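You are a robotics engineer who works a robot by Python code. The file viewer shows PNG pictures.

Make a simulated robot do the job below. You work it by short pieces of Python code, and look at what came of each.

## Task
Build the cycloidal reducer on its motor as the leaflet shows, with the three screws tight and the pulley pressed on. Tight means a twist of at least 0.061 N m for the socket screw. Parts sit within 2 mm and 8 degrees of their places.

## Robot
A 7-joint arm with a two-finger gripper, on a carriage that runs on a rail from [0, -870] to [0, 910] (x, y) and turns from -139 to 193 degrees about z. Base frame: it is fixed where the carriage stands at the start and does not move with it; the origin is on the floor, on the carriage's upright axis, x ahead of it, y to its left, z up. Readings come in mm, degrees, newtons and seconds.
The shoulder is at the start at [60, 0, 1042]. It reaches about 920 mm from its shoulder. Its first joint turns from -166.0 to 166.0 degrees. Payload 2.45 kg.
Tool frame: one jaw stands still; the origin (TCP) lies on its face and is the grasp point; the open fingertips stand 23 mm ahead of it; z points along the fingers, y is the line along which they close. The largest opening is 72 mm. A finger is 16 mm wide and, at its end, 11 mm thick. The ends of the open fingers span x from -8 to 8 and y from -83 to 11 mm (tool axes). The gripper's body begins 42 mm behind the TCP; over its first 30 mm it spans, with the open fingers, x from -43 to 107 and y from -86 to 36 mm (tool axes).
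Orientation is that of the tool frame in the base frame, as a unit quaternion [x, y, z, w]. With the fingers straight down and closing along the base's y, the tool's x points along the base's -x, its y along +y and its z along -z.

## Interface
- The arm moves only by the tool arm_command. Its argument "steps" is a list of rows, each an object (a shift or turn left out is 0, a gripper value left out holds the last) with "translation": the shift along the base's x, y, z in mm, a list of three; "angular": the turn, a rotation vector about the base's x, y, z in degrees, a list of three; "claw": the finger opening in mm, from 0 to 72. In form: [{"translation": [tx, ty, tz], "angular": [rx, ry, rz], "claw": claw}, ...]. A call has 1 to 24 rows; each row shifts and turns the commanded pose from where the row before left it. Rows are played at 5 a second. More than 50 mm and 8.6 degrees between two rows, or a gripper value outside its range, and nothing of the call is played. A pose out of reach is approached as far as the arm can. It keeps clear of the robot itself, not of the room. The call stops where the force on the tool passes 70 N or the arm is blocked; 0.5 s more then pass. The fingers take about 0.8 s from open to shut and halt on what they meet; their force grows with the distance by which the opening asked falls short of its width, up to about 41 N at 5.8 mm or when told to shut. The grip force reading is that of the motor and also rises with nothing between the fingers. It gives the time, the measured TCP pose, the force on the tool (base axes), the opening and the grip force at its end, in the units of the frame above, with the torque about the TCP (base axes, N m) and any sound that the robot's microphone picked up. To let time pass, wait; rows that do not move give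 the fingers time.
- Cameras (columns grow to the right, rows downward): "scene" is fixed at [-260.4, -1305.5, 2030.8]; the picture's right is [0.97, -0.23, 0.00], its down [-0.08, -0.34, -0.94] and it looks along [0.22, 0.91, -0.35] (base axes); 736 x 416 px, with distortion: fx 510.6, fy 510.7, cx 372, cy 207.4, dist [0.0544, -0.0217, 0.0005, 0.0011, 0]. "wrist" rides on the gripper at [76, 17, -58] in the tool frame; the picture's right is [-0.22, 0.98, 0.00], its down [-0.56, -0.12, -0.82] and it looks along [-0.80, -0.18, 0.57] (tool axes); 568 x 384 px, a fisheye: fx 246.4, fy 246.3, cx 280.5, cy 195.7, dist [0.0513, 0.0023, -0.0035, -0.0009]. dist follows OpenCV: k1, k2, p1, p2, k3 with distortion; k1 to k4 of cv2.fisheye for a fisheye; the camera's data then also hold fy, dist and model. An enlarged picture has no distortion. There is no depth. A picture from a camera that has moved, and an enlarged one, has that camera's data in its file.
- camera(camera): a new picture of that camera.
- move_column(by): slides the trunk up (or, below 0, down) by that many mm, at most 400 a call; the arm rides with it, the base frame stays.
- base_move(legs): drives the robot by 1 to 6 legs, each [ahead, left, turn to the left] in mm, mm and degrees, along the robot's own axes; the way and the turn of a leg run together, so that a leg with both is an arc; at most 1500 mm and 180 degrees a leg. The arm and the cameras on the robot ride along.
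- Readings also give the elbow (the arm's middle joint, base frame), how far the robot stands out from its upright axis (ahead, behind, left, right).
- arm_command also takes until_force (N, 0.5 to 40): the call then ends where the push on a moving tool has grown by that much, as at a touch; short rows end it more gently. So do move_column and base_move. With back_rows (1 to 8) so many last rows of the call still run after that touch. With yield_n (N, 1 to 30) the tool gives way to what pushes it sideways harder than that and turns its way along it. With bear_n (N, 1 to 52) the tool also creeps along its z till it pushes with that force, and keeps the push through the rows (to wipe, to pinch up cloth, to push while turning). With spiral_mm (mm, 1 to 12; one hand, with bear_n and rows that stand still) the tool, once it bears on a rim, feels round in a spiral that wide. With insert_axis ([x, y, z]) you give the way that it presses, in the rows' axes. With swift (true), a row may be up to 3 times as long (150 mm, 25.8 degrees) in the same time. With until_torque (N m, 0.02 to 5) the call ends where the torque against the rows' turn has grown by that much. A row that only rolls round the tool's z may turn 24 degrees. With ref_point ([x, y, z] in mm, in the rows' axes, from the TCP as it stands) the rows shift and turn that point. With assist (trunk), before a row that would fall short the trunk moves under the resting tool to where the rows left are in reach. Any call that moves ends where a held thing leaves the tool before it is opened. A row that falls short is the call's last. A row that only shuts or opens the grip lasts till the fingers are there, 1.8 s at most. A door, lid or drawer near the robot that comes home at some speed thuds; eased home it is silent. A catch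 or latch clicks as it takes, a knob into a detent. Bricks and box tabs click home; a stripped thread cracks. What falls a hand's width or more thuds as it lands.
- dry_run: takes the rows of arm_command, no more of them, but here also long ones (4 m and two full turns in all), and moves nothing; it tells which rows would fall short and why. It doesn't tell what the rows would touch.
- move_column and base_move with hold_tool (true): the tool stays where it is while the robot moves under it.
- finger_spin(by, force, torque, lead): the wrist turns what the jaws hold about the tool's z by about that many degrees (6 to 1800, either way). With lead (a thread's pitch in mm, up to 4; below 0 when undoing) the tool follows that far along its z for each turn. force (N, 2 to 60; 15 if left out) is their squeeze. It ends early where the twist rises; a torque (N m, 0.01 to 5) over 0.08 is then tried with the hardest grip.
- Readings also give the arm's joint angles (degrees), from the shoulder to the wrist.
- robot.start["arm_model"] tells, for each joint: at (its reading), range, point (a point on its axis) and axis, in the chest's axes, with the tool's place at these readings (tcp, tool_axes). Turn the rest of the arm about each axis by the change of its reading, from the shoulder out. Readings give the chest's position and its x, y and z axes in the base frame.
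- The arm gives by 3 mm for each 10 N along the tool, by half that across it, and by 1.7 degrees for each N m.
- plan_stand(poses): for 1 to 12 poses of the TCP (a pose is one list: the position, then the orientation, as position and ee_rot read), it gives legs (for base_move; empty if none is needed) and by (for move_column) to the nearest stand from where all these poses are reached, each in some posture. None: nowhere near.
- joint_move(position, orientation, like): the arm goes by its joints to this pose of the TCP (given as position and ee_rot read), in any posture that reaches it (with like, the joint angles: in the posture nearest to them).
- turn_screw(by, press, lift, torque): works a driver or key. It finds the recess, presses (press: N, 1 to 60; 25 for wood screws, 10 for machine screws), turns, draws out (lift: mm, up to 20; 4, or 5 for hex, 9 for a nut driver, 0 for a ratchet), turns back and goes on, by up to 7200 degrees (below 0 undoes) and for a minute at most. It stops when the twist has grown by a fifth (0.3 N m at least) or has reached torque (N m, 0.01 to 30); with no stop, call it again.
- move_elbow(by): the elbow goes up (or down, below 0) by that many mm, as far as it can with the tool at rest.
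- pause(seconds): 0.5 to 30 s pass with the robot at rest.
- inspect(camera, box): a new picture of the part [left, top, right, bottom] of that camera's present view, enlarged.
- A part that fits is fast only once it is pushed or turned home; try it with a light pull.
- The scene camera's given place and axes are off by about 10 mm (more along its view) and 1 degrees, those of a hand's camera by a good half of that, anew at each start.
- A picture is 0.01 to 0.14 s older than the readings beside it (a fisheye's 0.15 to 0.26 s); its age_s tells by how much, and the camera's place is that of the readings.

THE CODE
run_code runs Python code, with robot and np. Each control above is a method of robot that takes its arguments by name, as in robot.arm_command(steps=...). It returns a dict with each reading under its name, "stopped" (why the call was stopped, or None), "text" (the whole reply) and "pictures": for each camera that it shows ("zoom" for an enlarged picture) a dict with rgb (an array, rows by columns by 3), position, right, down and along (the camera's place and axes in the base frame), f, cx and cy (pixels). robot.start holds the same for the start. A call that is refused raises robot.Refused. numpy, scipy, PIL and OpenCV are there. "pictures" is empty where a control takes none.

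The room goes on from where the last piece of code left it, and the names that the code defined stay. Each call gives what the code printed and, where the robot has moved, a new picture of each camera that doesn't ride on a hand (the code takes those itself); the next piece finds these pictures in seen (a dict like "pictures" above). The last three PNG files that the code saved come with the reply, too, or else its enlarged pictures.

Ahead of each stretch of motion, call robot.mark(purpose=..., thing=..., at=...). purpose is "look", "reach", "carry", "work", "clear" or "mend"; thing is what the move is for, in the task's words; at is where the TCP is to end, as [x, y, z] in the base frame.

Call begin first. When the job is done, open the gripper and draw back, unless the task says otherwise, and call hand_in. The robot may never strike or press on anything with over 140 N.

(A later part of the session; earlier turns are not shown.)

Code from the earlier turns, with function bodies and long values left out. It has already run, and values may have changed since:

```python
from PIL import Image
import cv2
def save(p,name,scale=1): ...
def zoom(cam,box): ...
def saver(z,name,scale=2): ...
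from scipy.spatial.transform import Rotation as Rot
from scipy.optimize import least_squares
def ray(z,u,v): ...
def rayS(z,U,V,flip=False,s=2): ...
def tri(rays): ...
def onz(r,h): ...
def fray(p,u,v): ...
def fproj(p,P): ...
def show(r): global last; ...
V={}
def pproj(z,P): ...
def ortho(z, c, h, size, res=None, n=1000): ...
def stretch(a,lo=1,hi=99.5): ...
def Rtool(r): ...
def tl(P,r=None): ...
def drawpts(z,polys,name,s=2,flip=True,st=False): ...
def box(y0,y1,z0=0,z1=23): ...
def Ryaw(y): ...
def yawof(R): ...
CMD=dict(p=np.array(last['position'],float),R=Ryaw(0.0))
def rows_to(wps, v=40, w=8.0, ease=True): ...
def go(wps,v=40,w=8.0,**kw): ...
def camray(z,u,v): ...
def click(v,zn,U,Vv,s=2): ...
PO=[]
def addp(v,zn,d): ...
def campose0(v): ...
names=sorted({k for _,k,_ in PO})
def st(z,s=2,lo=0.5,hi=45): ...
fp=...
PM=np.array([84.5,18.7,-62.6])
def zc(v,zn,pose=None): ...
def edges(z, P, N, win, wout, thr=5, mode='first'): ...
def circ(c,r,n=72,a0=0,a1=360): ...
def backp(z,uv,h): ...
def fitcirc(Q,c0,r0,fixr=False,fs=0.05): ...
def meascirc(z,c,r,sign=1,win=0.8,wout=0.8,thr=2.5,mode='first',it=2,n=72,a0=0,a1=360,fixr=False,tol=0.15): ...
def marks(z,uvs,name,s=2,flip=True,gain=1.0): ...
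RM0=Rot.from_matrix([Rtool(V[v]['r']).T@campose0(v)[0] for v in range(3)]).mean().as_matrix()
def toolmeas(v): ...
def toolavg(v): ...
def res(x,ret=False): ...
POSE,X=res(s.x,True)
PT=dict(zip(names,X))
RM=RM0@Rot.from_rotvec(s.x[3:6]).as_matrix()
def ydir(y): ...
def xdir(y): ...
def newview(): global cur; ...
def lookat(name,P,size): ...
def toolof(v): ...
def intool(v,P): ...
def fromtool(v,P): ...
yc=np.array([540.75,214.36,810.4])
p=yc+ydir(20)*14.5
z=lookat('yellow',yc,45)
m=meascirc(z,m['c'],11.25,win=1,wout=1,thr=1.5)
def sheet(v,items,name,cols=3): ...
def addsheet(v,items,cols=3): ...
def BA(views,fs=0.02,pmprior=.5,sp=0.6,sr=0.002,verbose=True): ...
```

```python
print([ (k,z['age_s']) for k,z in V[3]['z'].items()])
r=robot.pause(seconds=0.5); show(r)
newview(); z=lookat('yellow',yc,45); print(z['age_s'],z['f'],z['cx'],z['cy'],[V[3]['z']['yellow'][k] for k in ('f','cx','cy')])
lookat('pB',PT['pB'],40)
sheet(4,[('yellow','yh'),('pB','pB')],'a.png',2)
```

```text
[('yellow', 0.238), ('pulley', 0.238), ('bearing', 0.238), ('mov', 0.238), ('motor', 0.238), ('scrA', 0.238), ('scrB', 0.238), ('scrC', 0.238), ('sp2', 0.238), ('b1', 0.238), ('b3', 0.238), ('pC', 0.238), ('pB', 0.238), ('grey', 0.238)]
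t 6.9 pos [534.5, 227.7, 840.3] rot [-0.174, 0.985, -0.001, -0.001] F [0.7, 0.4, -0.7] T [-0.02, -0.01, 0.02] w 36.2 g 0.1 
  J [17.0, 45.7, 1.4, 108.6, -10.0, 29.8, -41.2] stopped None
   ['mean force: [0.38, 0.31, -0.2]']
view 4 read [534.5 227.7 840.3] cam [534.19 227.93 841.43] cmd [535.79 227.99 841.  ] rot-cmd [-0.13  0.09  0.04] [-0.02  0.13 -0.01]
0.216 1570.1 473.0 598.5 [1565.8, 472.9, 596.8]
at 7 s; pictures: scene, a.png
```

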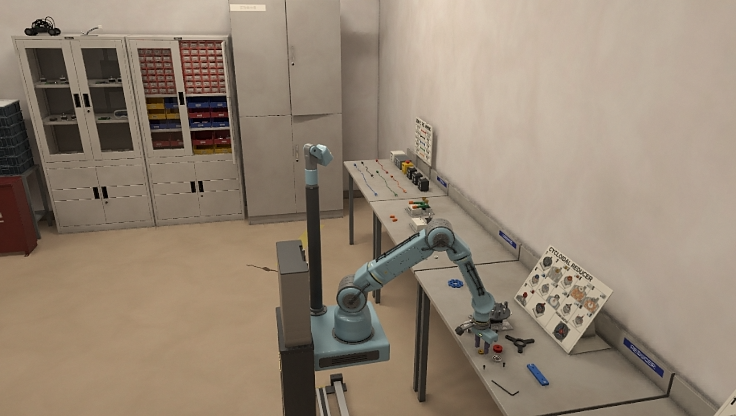

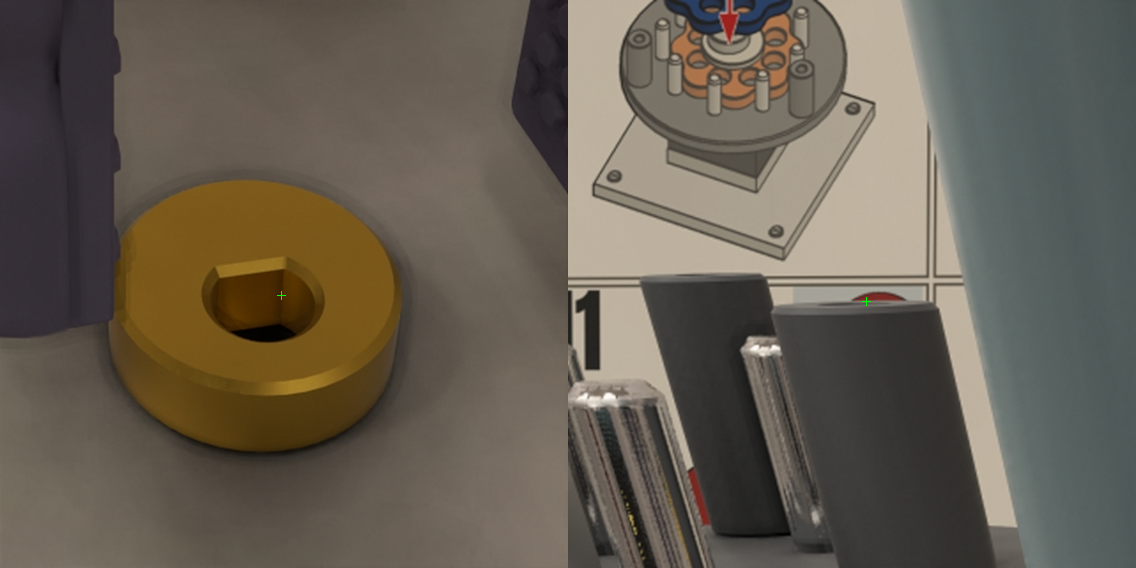

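```python
for n,k,s_ in [('scrA','sA',40),('scrB','sB',40),('scrC','sC',40),('sp2','sp2',40),('b1','b1',40),('b3','b3',40),('pC','pC',40),('grey','gh',50),('pulley','ph',50),('bearing','be',50)]:
    lookat(n,PT[k],s_)
lookat('mov',fromtool(cur,[0,-40,10]),60)
sheet(4,[('scrA','sA'),('scrB','sB'),('scrC','sC'),('sp2','sp2'),('b1','b1'),('b3','b3')],'a.png')
sheet(4,[('pC','pC'),('pB','pB'),('grey','gh'),('pulley','ph'),('bearing','be'),('yellow','yh')],'b.png')
Image.fromarray(st(V[4]['z']['mov'])).save('c.png')
```

```text
at 7 s; pictures: a.png, b.png, c.png
```

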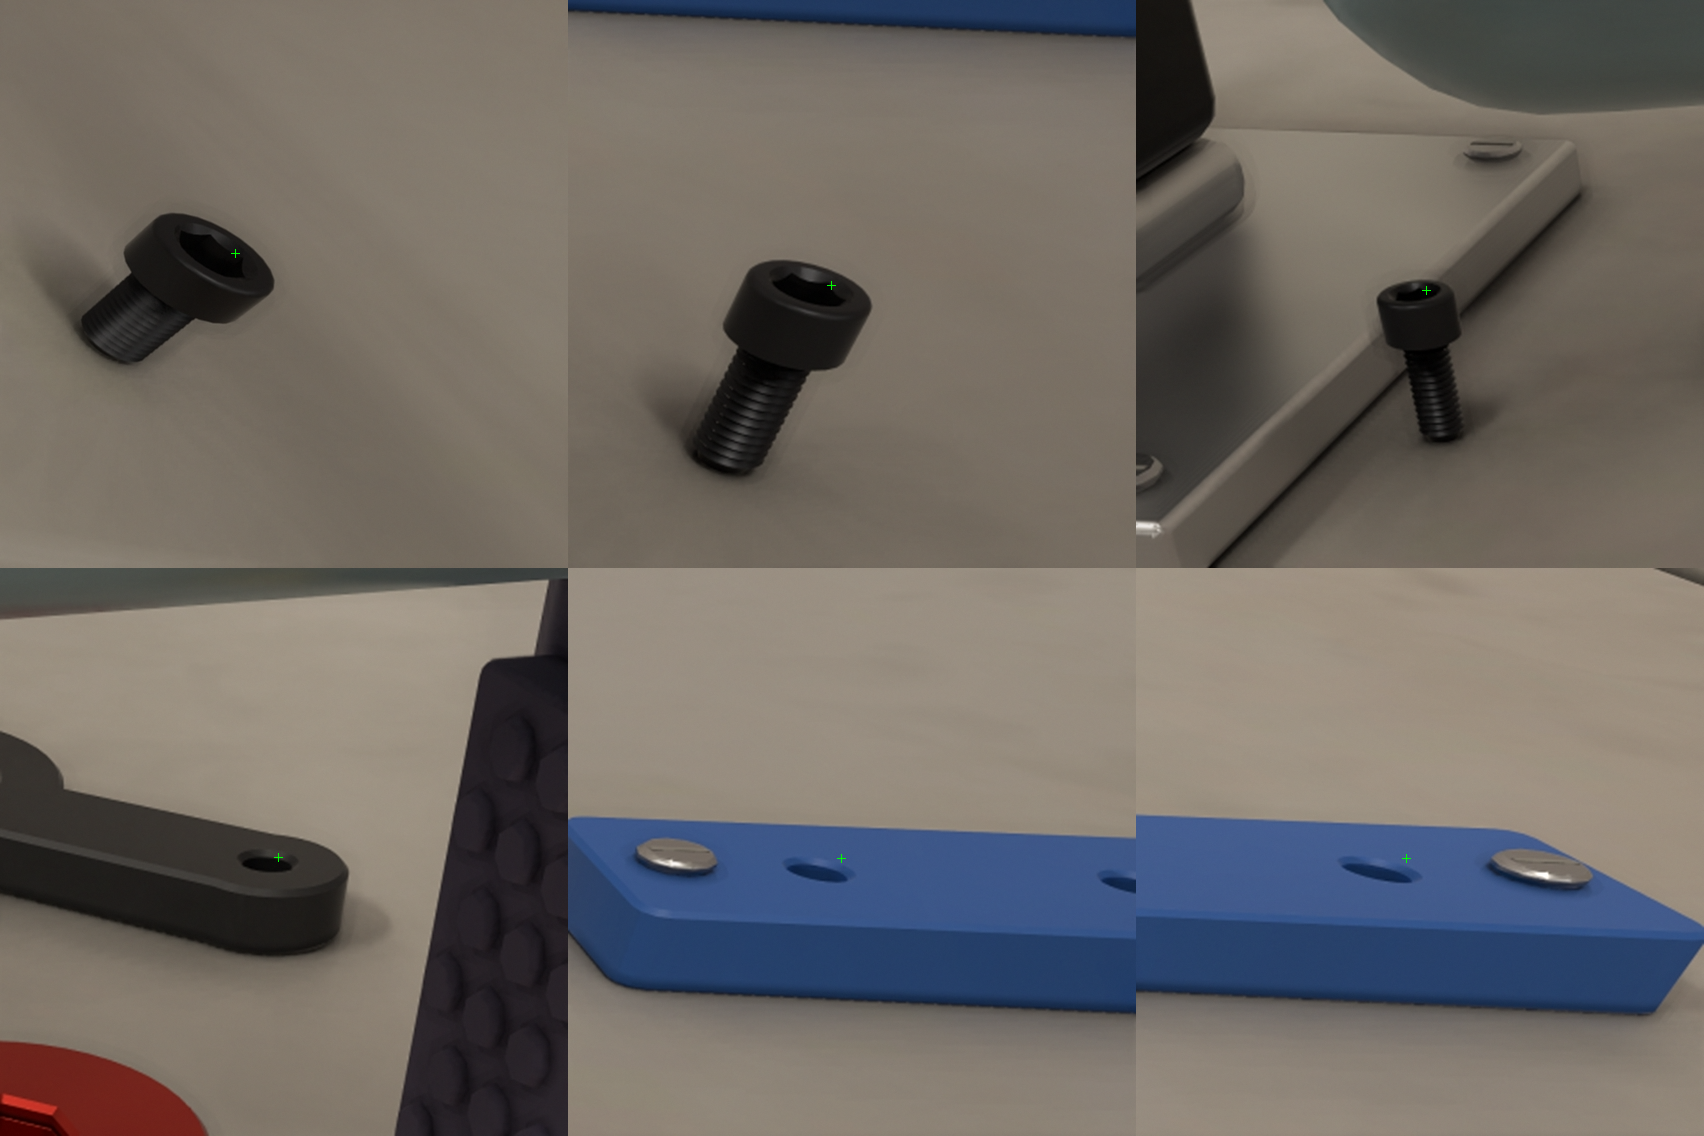

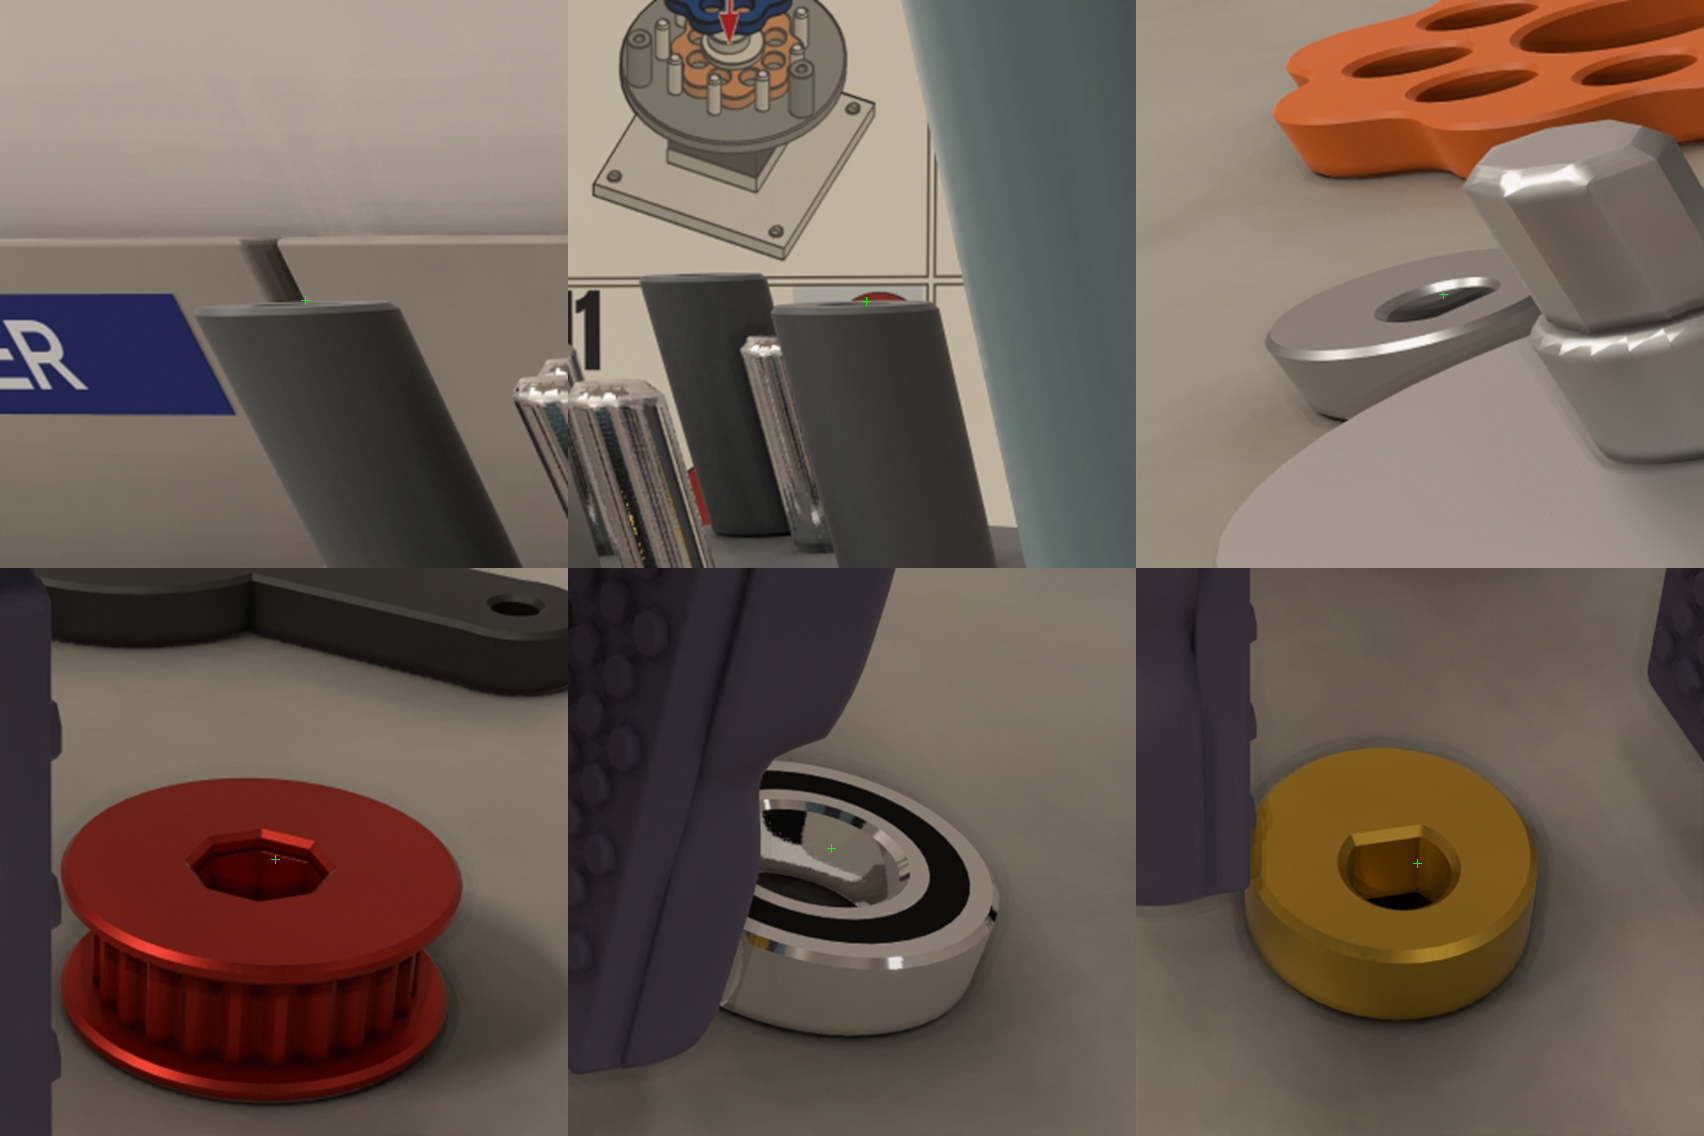

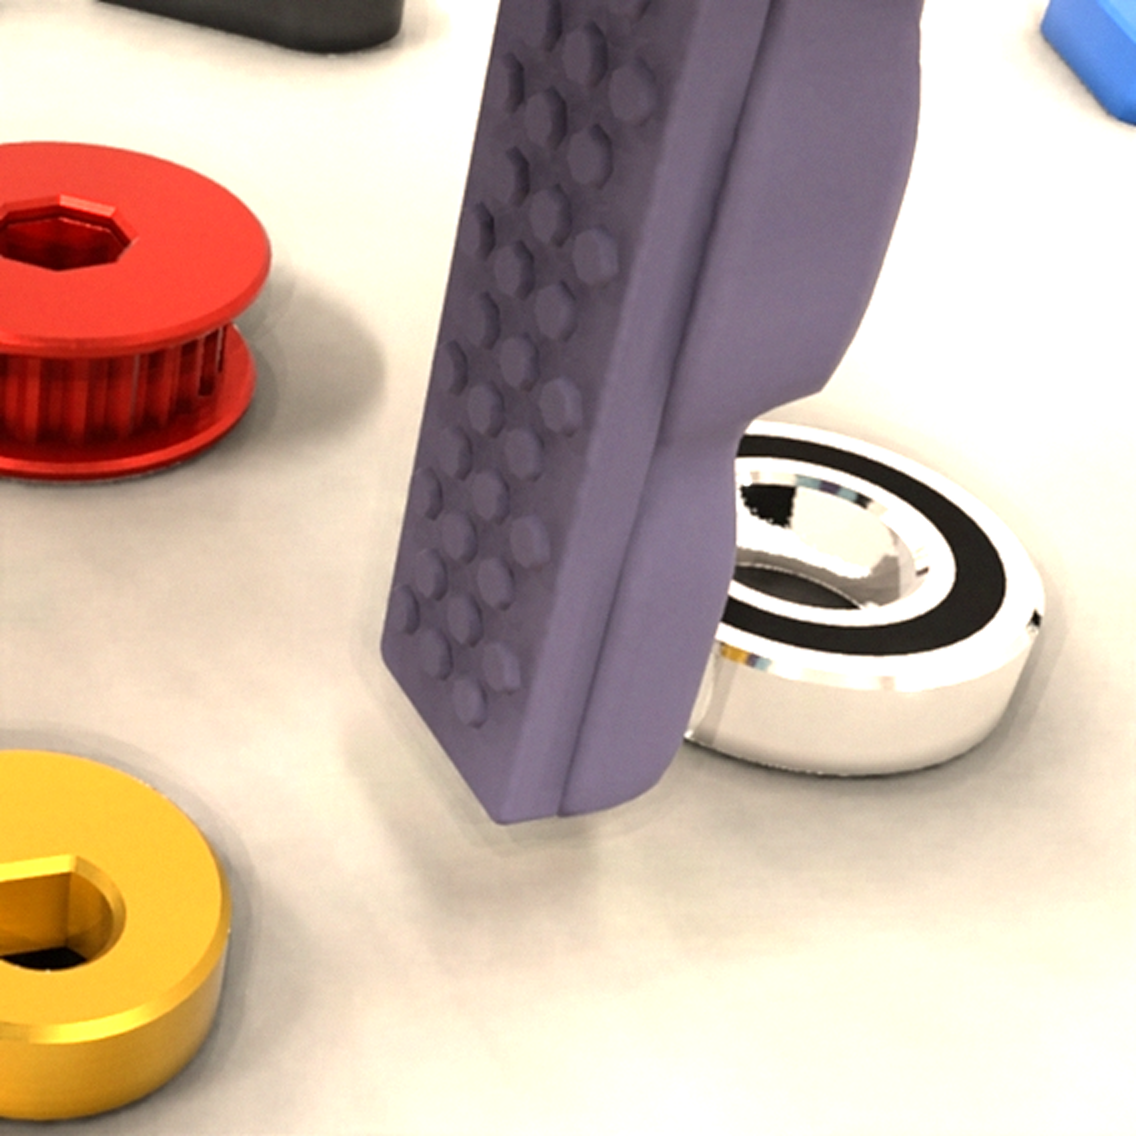

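```python
addsheet(4,[('scrA','sA',212,253),('scrB','sB',811,284),('scrC','sC',1416,291),('sp2','sp2',268,860),('b1','b1',819,869),('b3','b3',1379,868),('pC','pC',297,305),('pB','pB',854,304),('pB','pA',702,276),('grey','gh',1436,299),('pulley','ph',261,864),('yellow','yh',1399,864)])
SP={0:.6,1:1.5,2:5,3:5,4:.6}; SR={0:.0015,1:.003,2:.02,3:.004,4:.0015}
def BA(views,pmprior=.5):
    nv=len(views); vi={v:i for i,v in enumerate(views)}
    ta={v:toolavg(v) for v in views}; sp=np.array([[SP.get(v,.6)] for v in views]); sr=np.array([[SR.get(v,.0015)] for v in views])
    obs=[(v,k,d) for v,k,d in PO if v in vi]; ov=np.array([vi[v] for v,k,d in obs]); ok=np.array([names.index(k) for v,k,d in obs]); od=np.array([d for v,k,d in obs])
    def res(x,ret=False):
        m=x[:6]; dv=x[6:6+6*nv].reshape(nv,6); X=x[6+6*nv:].reshape(-1,3); poses={}
        for v in views:
            R,p=ta[v]; R=Rot.from_rotvec(dv[vi[v],3:]).as_matrix()@R
            poses[v]=(R@RM0@Rot.from_rotvec(m[3:6]).as_matrix(), p+R@(PM+m[:3])+dv[vi[v],:3])
        Rs=np.array([poses[v][0] for v in views]); ps=np.array([poses[v][1] for v in views])
        e=np.einsum('nji,nj->ni',Rs[ov],X[ok]-ps[ov]); D=np.linalg.norm(e,axis=1,keepdims=True)
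        out=list(((e/D-od)*D/(0.1+0.0003*D)).ravel())
        out+=list(m[:3]/pmprior)+list(m[3:6]/0.01)+list((dv[:,:3]/sp).ravel())+list((dv[:,3:]/sr).ravel())
        zz=lambda k:X[names.index(k)][2]
        out+=[(zz('pA')-zz('pB'))/.1,(zz('pA')-zz('pC'))/.1,(zz('sA')-zz('sB'))/.1,(zz('sA')-zz('sC'))/.1,(zz('yh')-zz('gh'))/.2,(zz('b1')-zz('b3'))/.1,(zz('sp1')-zz('sp2'))/.1]+[(zz('n0')-zz(f'n{i}'))/.1 for i in range(1,9)]
        if ret: return poses,X
        return np.array(out)
    s=least_squares(res,np.r_[np.zeros(6+6*nv),np.array([PT[k] for k in names]).ravel()],x_scale='jac')
    poses,X=res(s.x,True)
    print('cost',s.cost,'mount',s.x[:3],np.degrees(s.x[3:6])); print(s.x[6:6+6*nv].reshape(nv,6)*[1,1,1,57.3,57.3,57.3])
    return s,poses,dict(zip(names,X))
s,poses,PT=BA([0,1,2,3,4]); POSE.update(poses); RM=RM0@Rot.from_rotvec(s.x[3:6]).as_matrix()
for k in names: print(k,PT[k])
fp3=dict(near=(499,825),far=(379,655),d1=(467,703),d2=(498,668),d3=(527,541),d4=(557,407),d5=(593,255),d6=(401,608),notch=(824,391))
for k,(a,b) in fp.items():
    P,e=tri([(np.array([0,72.1,0]),RM@click(1,'mov',*a)),(np.array([0,44.9,0]),RM@click(2,'mov',*b)),(np.array([0,36.2,0]),RM@click(4,'mov',*fp3[k]))]); print(k,P+PM,e)
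d=RM@click(2,'fix',709,736); print('fixed near corner',d/d[2]*85.6+PM)
z=zc(4,'yellow'); m=meascirc(z,PT['yh']+[2.4,.7,0],11.25,win=1,wout=1,thr=1.2); print(m['c'],m['r'],m['frac'],m['rms'],intool(4,m['c']))
marks(z,[m['uv']],'a.png')
```

```text
cost 24.443645213362338 mount [-0.02  0.02  0.  ] [-0.16  0.2   0.43]
[[-0.01  0.03 -0.01  0.04  0.05 -0.05]
 [ 0.59 -0.71  0.48 -0.04 -0.08  0.01]
 [ 0.23  1.79 -0.35  0.04  0.02  0.1 ]
 [ 0.49  0.04  4.12  0.02 -0.02  0.06]
 [-0.09  0.06 -0.12 -0.01 -0.04  0.03]]
b1 [686.71  83.07 810.35]
b3 [686.82  19.17 810.36]
be [579.96 162.43 810.59]
gh [601.74 452.18 809.24]
n0 [716.28 382.98 888.74]
n1 [711.16 409.97 888.74]
n2 [690.67 427.51 888.75]
n3 [663.47 427.52 888.72]
n4 [642.71 410.   888.74]
n5 [637.87 383.21 888.74]
n6 [651.54 359.69 888.75]
n7 [676.94 350.22 888.75]
n8 [702.4  359.5  888.75]
pA [730.38 399.86 894.49]
pB [658.16 338.94 894.53]
pC [641.55 432.59 894.52]
ph [610.78 217.4  815.28]
sA [509.45 122.25 817.97]
sB [588.55 120.32 817.99]
sC [656.14 319.59 818.  ]
sh [677.26 390.47 891.46]
sp1 [686.72 283.94 809.13]
sp2 [691.5  188.9  809.13]
yh [538.27 215.37 809.32]
near [ 8.58 -0.52 22.17] [0.05, 0.15, 0.11]
far [-6.39 -0.26 21.89] [0.1, 0.22, 0.18]
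d1 [ 3.98  0.09 16.94] [0.03, 0.11, 0.08]
d2 [ 6.16  0.14 12.57] [0.04, 0.11, 0.09]
d3 [6.1 0.1 4.1] [0.02, 0.09, 0.06]
d4 [ 6.13  0.12 -4.28] [0.06, 0.15, 0.12]
d5 [  5.69  -0.3  -12.43] [0.06, 0.12, 0.1]
d6 [-4.81 -0.19 17.09] [0.05, 0.18, 0.13]
notch [  9.01 -12.44  -5.13] [0.04, 0.1, 0.09]
fixed near corner [ 7.89  0.97 23.  ]
[540.71 216.2  809.32] 11.270298479615574 0.7361111111111112 0.01972526773973331 [ -2.09 -13.16  31.43]
at 7 s; pictures: a.png
```

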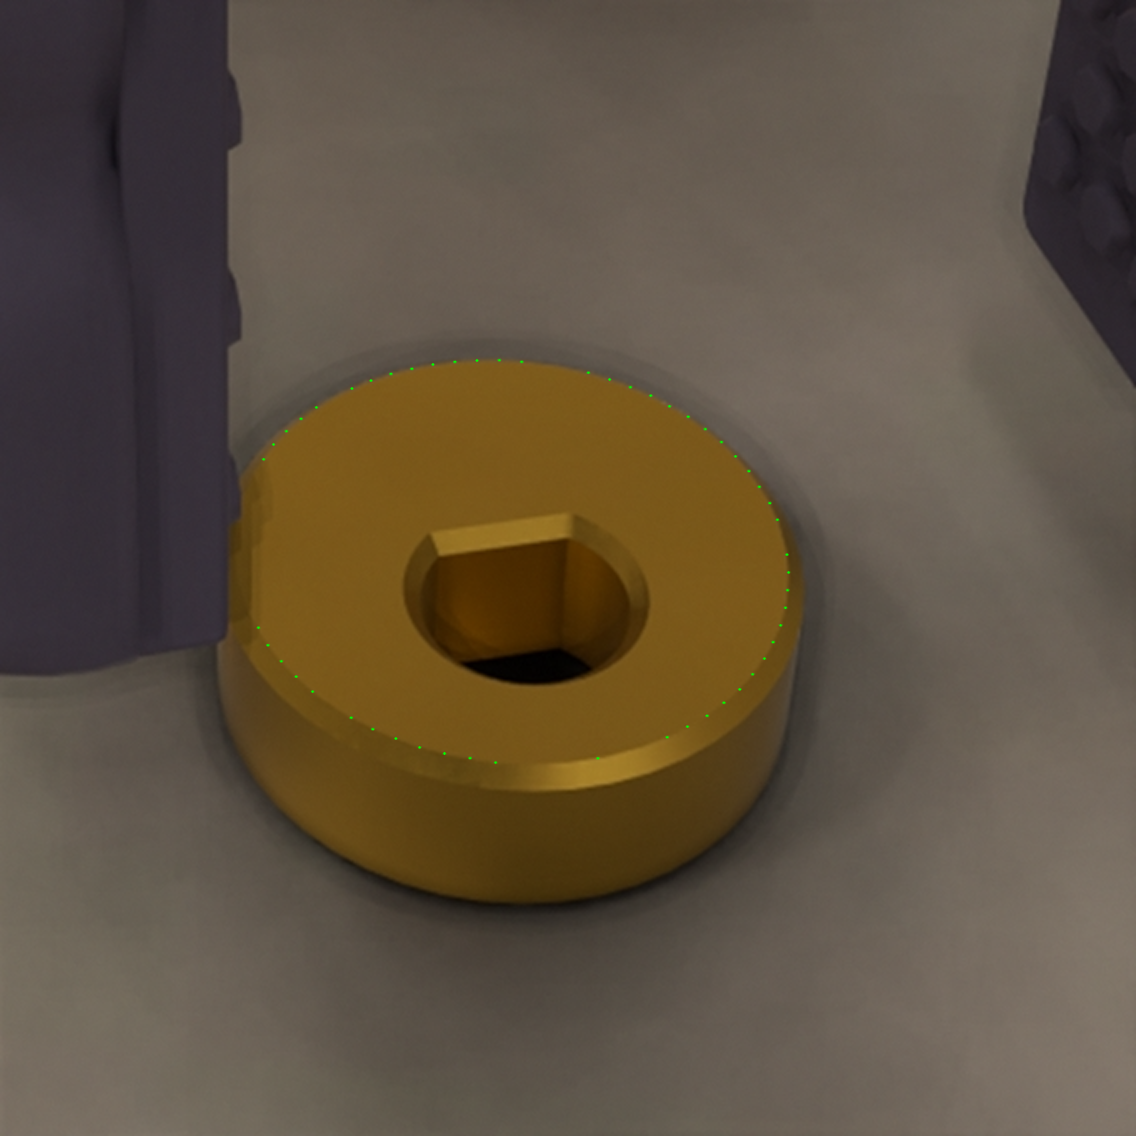

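```python
def settle_view():
    global last
    last=robot.pause(seconds=0.5); return newview()
def rel(dt=(0,0,0),dw=(0,0,0)):
    return CMD['p']+CMD['R']@np.array(dt,float)+np.array(dw,float)
z=zc(4,'yellow'); c=m['c'].copy()
for h in (6,6.5,7):
    mm=meascirc(z,c-[0,0,h-0.7],11.95,win=1.5,wout=1.5,thr=3,mode='max',a0=150,a1=250,it=1); print(h,np.mean(np.hypot(*(mm['Q'][:,:2]-c[:2]).T)))
tgt=rel((-2.5,-0.6,13.7))
r=go([(rel((-2.5,-0.6,4)),None,None),(tgt,None,None,6)])
r=go([(tgt,None,20)])
settle_view(); z=lookat('held',fromtool(cur,[0,-12,17]),45)
c0=fromtool(cur,[0.4,-12,17.7]); c0[2]=809.3
m=meascirc(z,c0,11.27,win=1.5,wout=1.5,thr=1.2); print(m['c'],m['r'],m['frac'],m['rms'],intool(cur,m['c']))
marks(z,[m['uv']],'a.png')
```

```text
6 12.960476190476186
6.5 12.887222222222228
7 12.582777777777778
t 7.9 pos [537.8, 228.0, 827.2] rot [-0.174, 0.985, -0.001, -0.001] F [-0.1, -0.7, 0.0] T [0.02, 0.02, -0.01] w 36.2 g 0.0 
  J [16.8, 47.6, 1.4, 107.6, -9.8, 28.7, -40.8] stopped None
   ["joints allow a turn about the tool's z of: [330.0, -170.0]"]
  cmd [538.35 228.28 827.3 ] read-cmd [-0.55 -0.28 -0.1 ]
t 8.6 pos [537.4, 228.8, 827.5] rot [-0.174, 0.985, -0.001, 0.0] F [0.4, 0.3, 0.2] T [0.01, 0.0, 0.02] w 22.9 g 19.5 
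  J [16.8, 47.6, 1.4, 107.8, -9.8, 28.6, -40.7] stopped None
   ['mean force: [0.11, 0.15, 0.13]', "joints allow a turn about the tool's z of: [330.0, -170.0]"]
  cmd [538.35 228.28 827.3 ] read-cmd [-0.95  0.52  0.2 ]
view 5 read [537.3 228.8 827.5] cam [538.41 227.61 827.47] cmd [538.35 228.28 827.3 ] rot-cmd [-0.11 -0.02  0.04] [-0.05  0.09  0.07]
[542.03 217.41 809.3 ] 9.796649140215498 0.2777777777777778 0.06015551260887985 [ -0.24 -11.55  18.2 ]
at 9 s; pictures: scene, a.png
```

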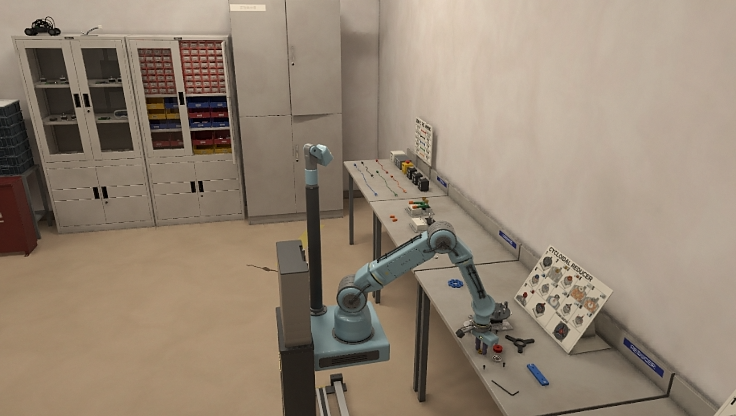

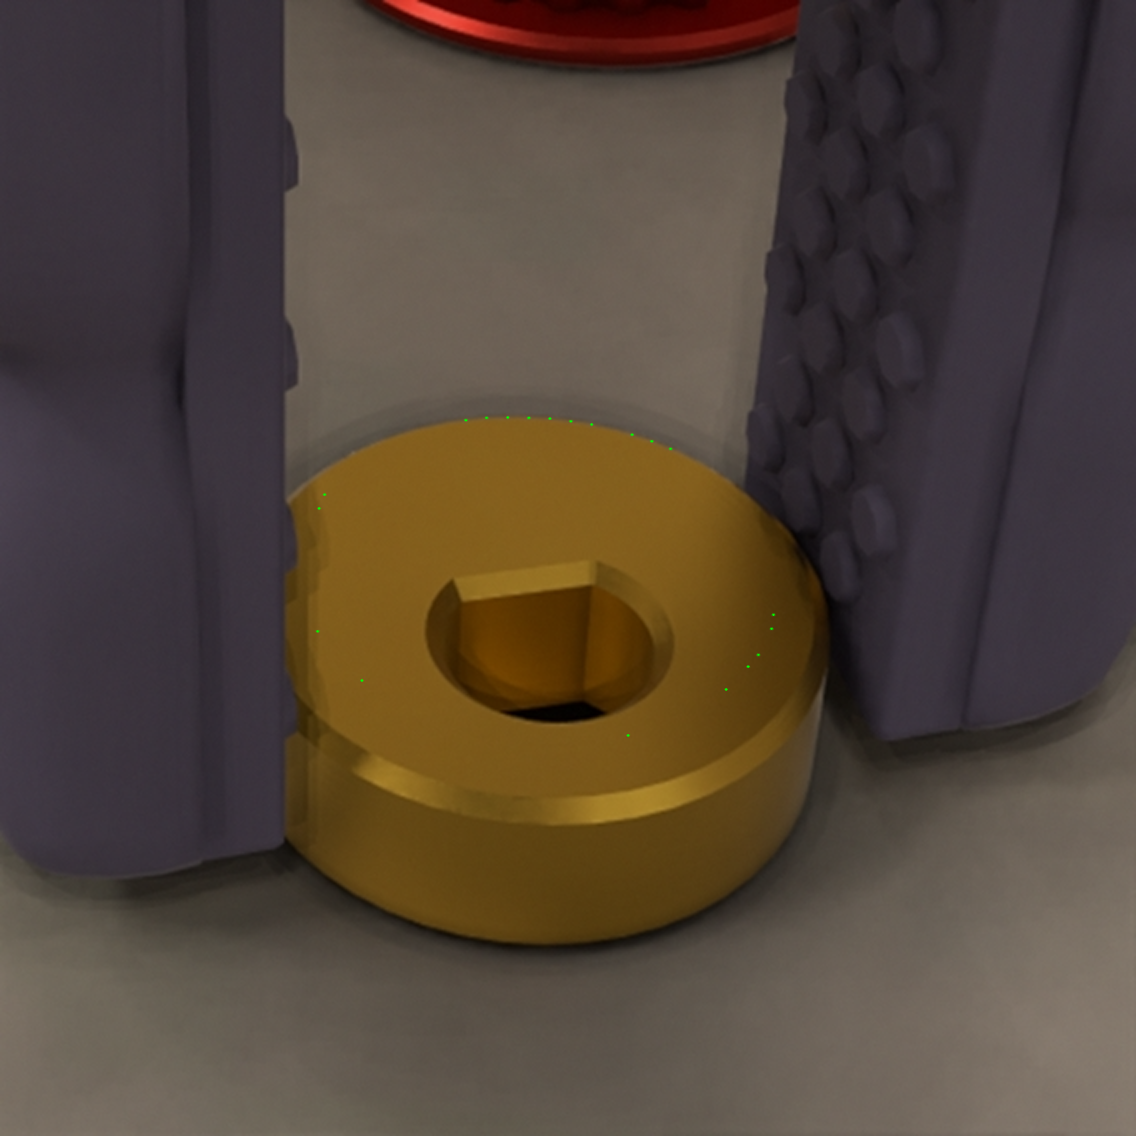

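```python
def seg(a,b,nrm,n=12):
    t=np.linspace(0,1,n)[:,None]; a=np.array(a,float);b=np.array(b,float); return a+(b-a)*t,np.tile(np.array(nrm,float),(n,1))
def cat(*parts): return np.vstack([p for p,n in parts]),np.vstack([n for p,n in parts])
def neg(pn): return pn[0],-pn[1]
def fitshape(zs,shape,R,t,free='xyzr',wins=(1.2,0.6,0.3),thr=1.5,mode='first',tiltsig=None,zsig=None,verbose=True,modes=None):
    # shape in part frame; R,t part pose in world; free: x y z r(yaw) t(tilt)
    if isinstance(zs,dict): zs=[zs]
    P0,N0=shape; R=R.copy(); t=np.array(t,float); t0=t.copy(); R00=R.copy()
    mask=np.array(['x' in free,'y' in free,'z' in free,'t' in free,'t' in free,'r' in free],float)
    for it,w in enumerate(wins):
        obs=[]
        for z in zs:
            uv,o,ix=edges(z,P0@R.T+t,N0@R.T,w,w,thr,mode if modes is None else modes[it])
            if len(ix)==0: continue
            d=camray(z,uv[:,0],uv[:,1])@np.stack([z['right'],z['down'],z['along']]); obs.append((z,uv,ix,d))
        def f(x,pri=True):
            x=x*mask; Rr=Rot.from_rotvec(x[3:]*0.05).as_matrix()@R; tt=t+x[:3]; out=[]
            for z,uv,ix,d in obs:
                o=(z['position']-tt)@Rr; dd=d@Rr; s=(P0[ix,2]-o[2])/dd[:,2]; Q=o+dd*s[:,None]
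                out.append(np.sum((Q-P0[ix])*N0[ix],1))
            out=np.concatenate(out)
            if not pri: return out
            ex=[x*1e-3]
            if tiltsig: ex.append(np.repeat(Rot.from_matrix(Rr@R00.T).as_rotvec(degrees=True)[:2]/tiltsig*0.05/3,9))
            if zsig: ex.append(np.repeat((tt[2]-t0[2])/zsig*0.05/3,9))
            return np.concatenate([out]+ex)
        s=least_squares(f,np.zeros(6),loss='cauchy',f_scale=max(0.04,w/4)); s=least_squares(f,s.x,loss='cauchy',f_scale=max(0.04,w/8))
        e=f(s.x,False); x=s.x*mask; R=Rot.from_rotvec(x[3:]*0.05).as_matrix()@R; t=t+x[:3]
    ok=np.abs(e)<0.12
    uvs=[];k=0
    for z,uv,ix,d in obs: uvs.append(uv[ok[k:k+len(ix)]]); k+=len(ix)
    eul=Rot.from_matrix(R).as_euler('xyz',degrees=True)
    if verbose: print('fit t',t,'tilt',eul[:2],'yaw %.2f'%eul[2],'in',ok.sum(),'/',len(P0)*len(zs),'rms %.3f'%np.sqrt(np.mean(e[ok]**2)))
    return dict(R=R,t=t,uv=uvs,yaw=eul[2],e=e,obs=obs,ok=ok)
def Rz(a): return Rot.from_euler('z',a,degrees=True).as_matrix()
def overlay(z,shapes,name,s=2,gain=1.0,flip=True):
    return marks(z,[pproj(z,P@R.T+t) for (P,N),R,t in shapes],name,s,flip,gain)
z=zc(4,'yellow')
mh=meascirc(z,PT['yh'],4.9,sign=-1,win=.8,wout=.6,thr=1.2,a0=65,a1=330); print(mh['c'],mh['r'],mh['frac'])
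d=np.array([540.71,216.2])-mh['c'][:2]; print('ecc',np.hypot(*d),np.degrees(np.arctan2(d[1],d[0])))
Pn,Nn=seg([3.9,-2.3,0],[3.9,2.3,0],[-1,0,0],20); R=Rz(17.5); uv,o,ix=edges(z,Pn@R.T+mh['c'],Nn@R.T,1,.7,1.5); print(o)
Q=backp(z,uv,809.32); pf=np.polyfit(Q[:,1],Q[:,0],1); print('flat normal',np.degrees(np.arctan(-pf[0])))
# bottom silhouette
for h in (5,5.5,6,6.5,7):
    P,N=circ([540.71,216.2,809.32-h],12,20,160,240); uv,o,ix=edges(z,P,N,1.5,1.5,3,'max'); print(h,np.median(o))
Image.fromarray(ortho(z,mh['c'],809.32,36)).save('a.png')
```

```text
[538.37 215.43 809.32] 4.940283661892394 0.7222222222222222
ecc 2.4588774553715296 18.165320771605742
[-0.34 -0.34 -0.02 -0.04 -0.04 -0.02 -0.02 -0.02  0.    0.    0.    0.    0.   -0.3   0.    0.    0.   -0.3   0.04  0.  ]
flat normal 18.785228870610396
5 1.2700000000000025
5.5 1.3000000000000025
6 0.9200000000000021
6.5 0.5600000000000018
7 0.1800000000000015
at 9 s; pictures: a.png
```

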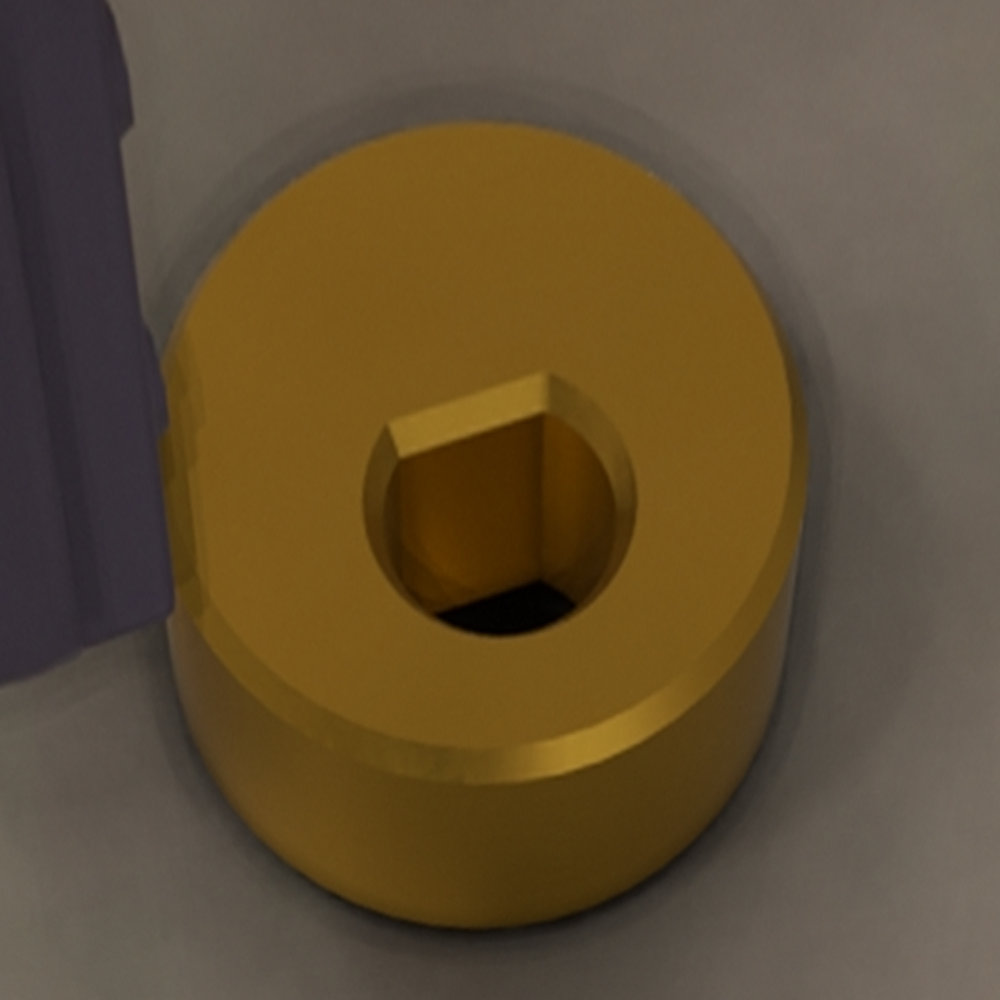

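```python
def camshape(sgn): return cat(circ([2.48*sgn,0,0],11.27,90),neg(circ([0,0,0],4.94,50,45,315)),seg([3.9,-2.4,0],[3.9,2.4,0],[-1,0,0],24))
YS=camshape(1)
f4=fitshape(zc(4,'yellow'),YS,Rz(18),mh['c'],'xyzr',wins=(0.5,0.3))
z=zc(5,'held')
f5=fitshape(z,YS,Rz(18),[538.3,216.3,809.3],'xyzr',wins=(1.2,0.6,0.3),modes=('max','first','first'),thr=2,zsig=0.3)
marks(z,f5['uv'],'a.png')
def hold(v,f):
    Rt,pt=toolof(v); H=(Rt.T@f['R'],(f['t']-pt)@Rt); print('in hand',H[1],'yaw rel',f['yaw']-yawof(Rt)); return H
HELD=hold(5,f5)
```

```text
fit t [538.34 215.44 809.34] tilt [0. 0.] yaw 18.17 in 152 / 164 rms 0.028
fit t [538.28 216.73 809.24] tilt [0. 0.] yaw 18.19 in 135 / 164 rms 0.031
in hand [  3.52 -10.9   18.27] yaw rel -1.8626254136365539
at 9 s; pictures: a.png
```

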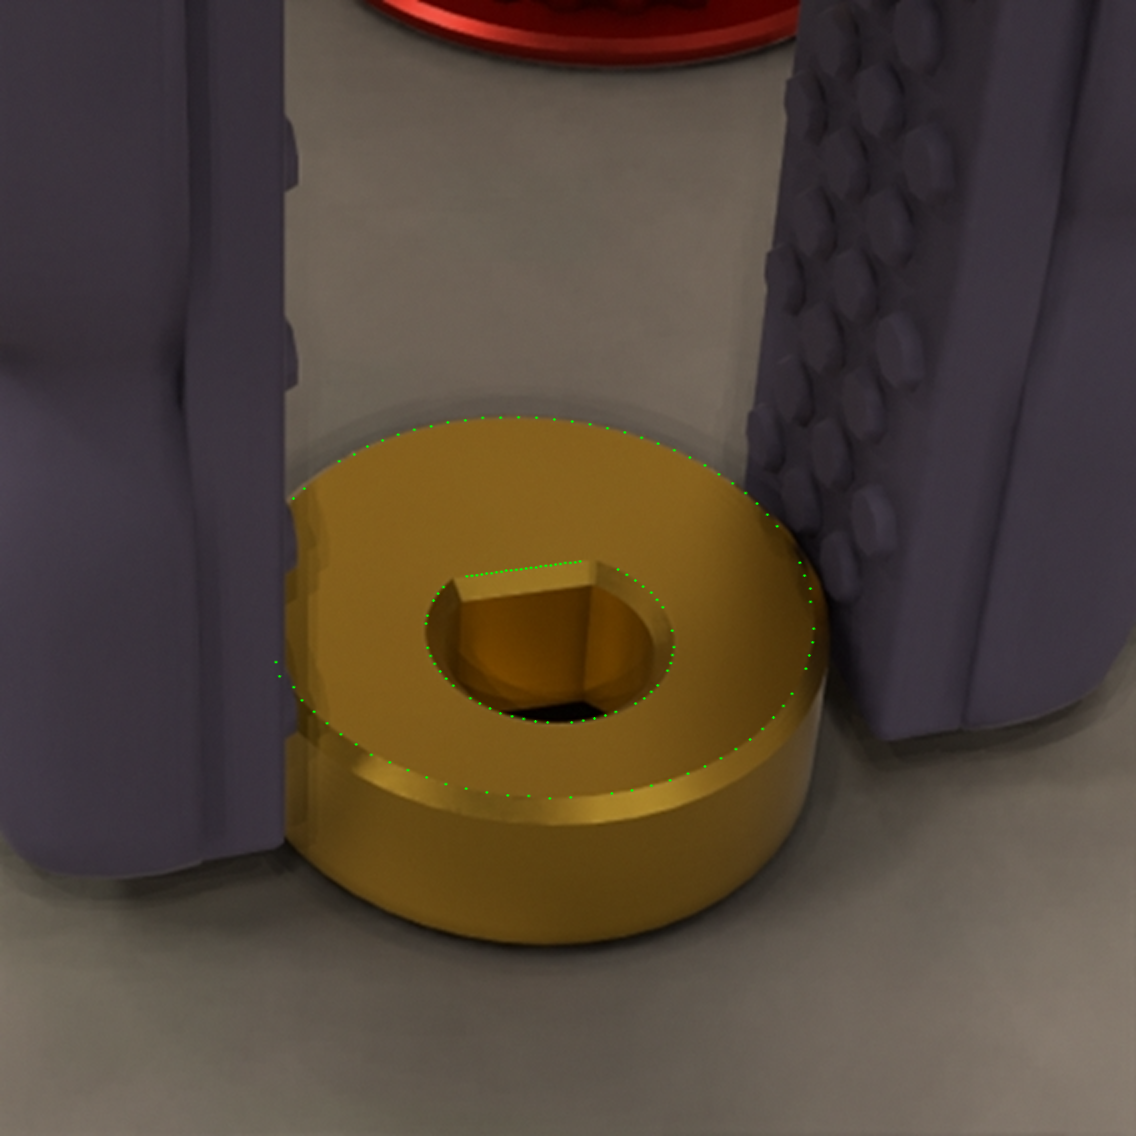

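```python
MC=np.array([677.0,390.3])
robot.mark(purpose='carry',thing='yellow eccentric cam',at=[688,394,895])
r=go([(rel(dw=(0,0,25)),20,None,25),([570,255,925],5),([645,335,965],-28)])
settle_view()
z=lookat('motor',[677,390,885],150); saver(z,'a.png')
z=lookat('shaft',[677,390,880],35); saver(z,'b.png')
z=lookat('held',fromtool(cur,[0,-12,17]),45)
for k in ('pA','pB','pC'): lookat(k,PT[k],45)
for i in range(9): lookat(f'n{i}',PT[f'n{i}'],30)
saver(V[cur]['raw'],'c.png')
```

```text
t 11.5 pos [647.0, 337.0, 966.8] rot [0.24, 0.971, -0.001, -0.002] F [-0.6, 0.2, 0.0] T [0.0, 0.0, 0.02] w 22.9 g 19.5 
  J [-4.9, 43.8, -12.6, 83.8, -6.4, 63.0, 0.4] stopped None
   ["joints allow a turn about the tool's z of: [260.0, -200.0]"]
  cmd [645. 335. 965.] read-cmd [2.  2.  1.8]
view 6 read [646.7 336.8 966.8] cam [646.44 337.82 965.86] cmd [645. 335. 965.] rot-cmd [-0.06  0.25  0.34] [-0.1   0.33  0.24]
at 12 s; pictures: scene, a.png, b.png, c.png
```

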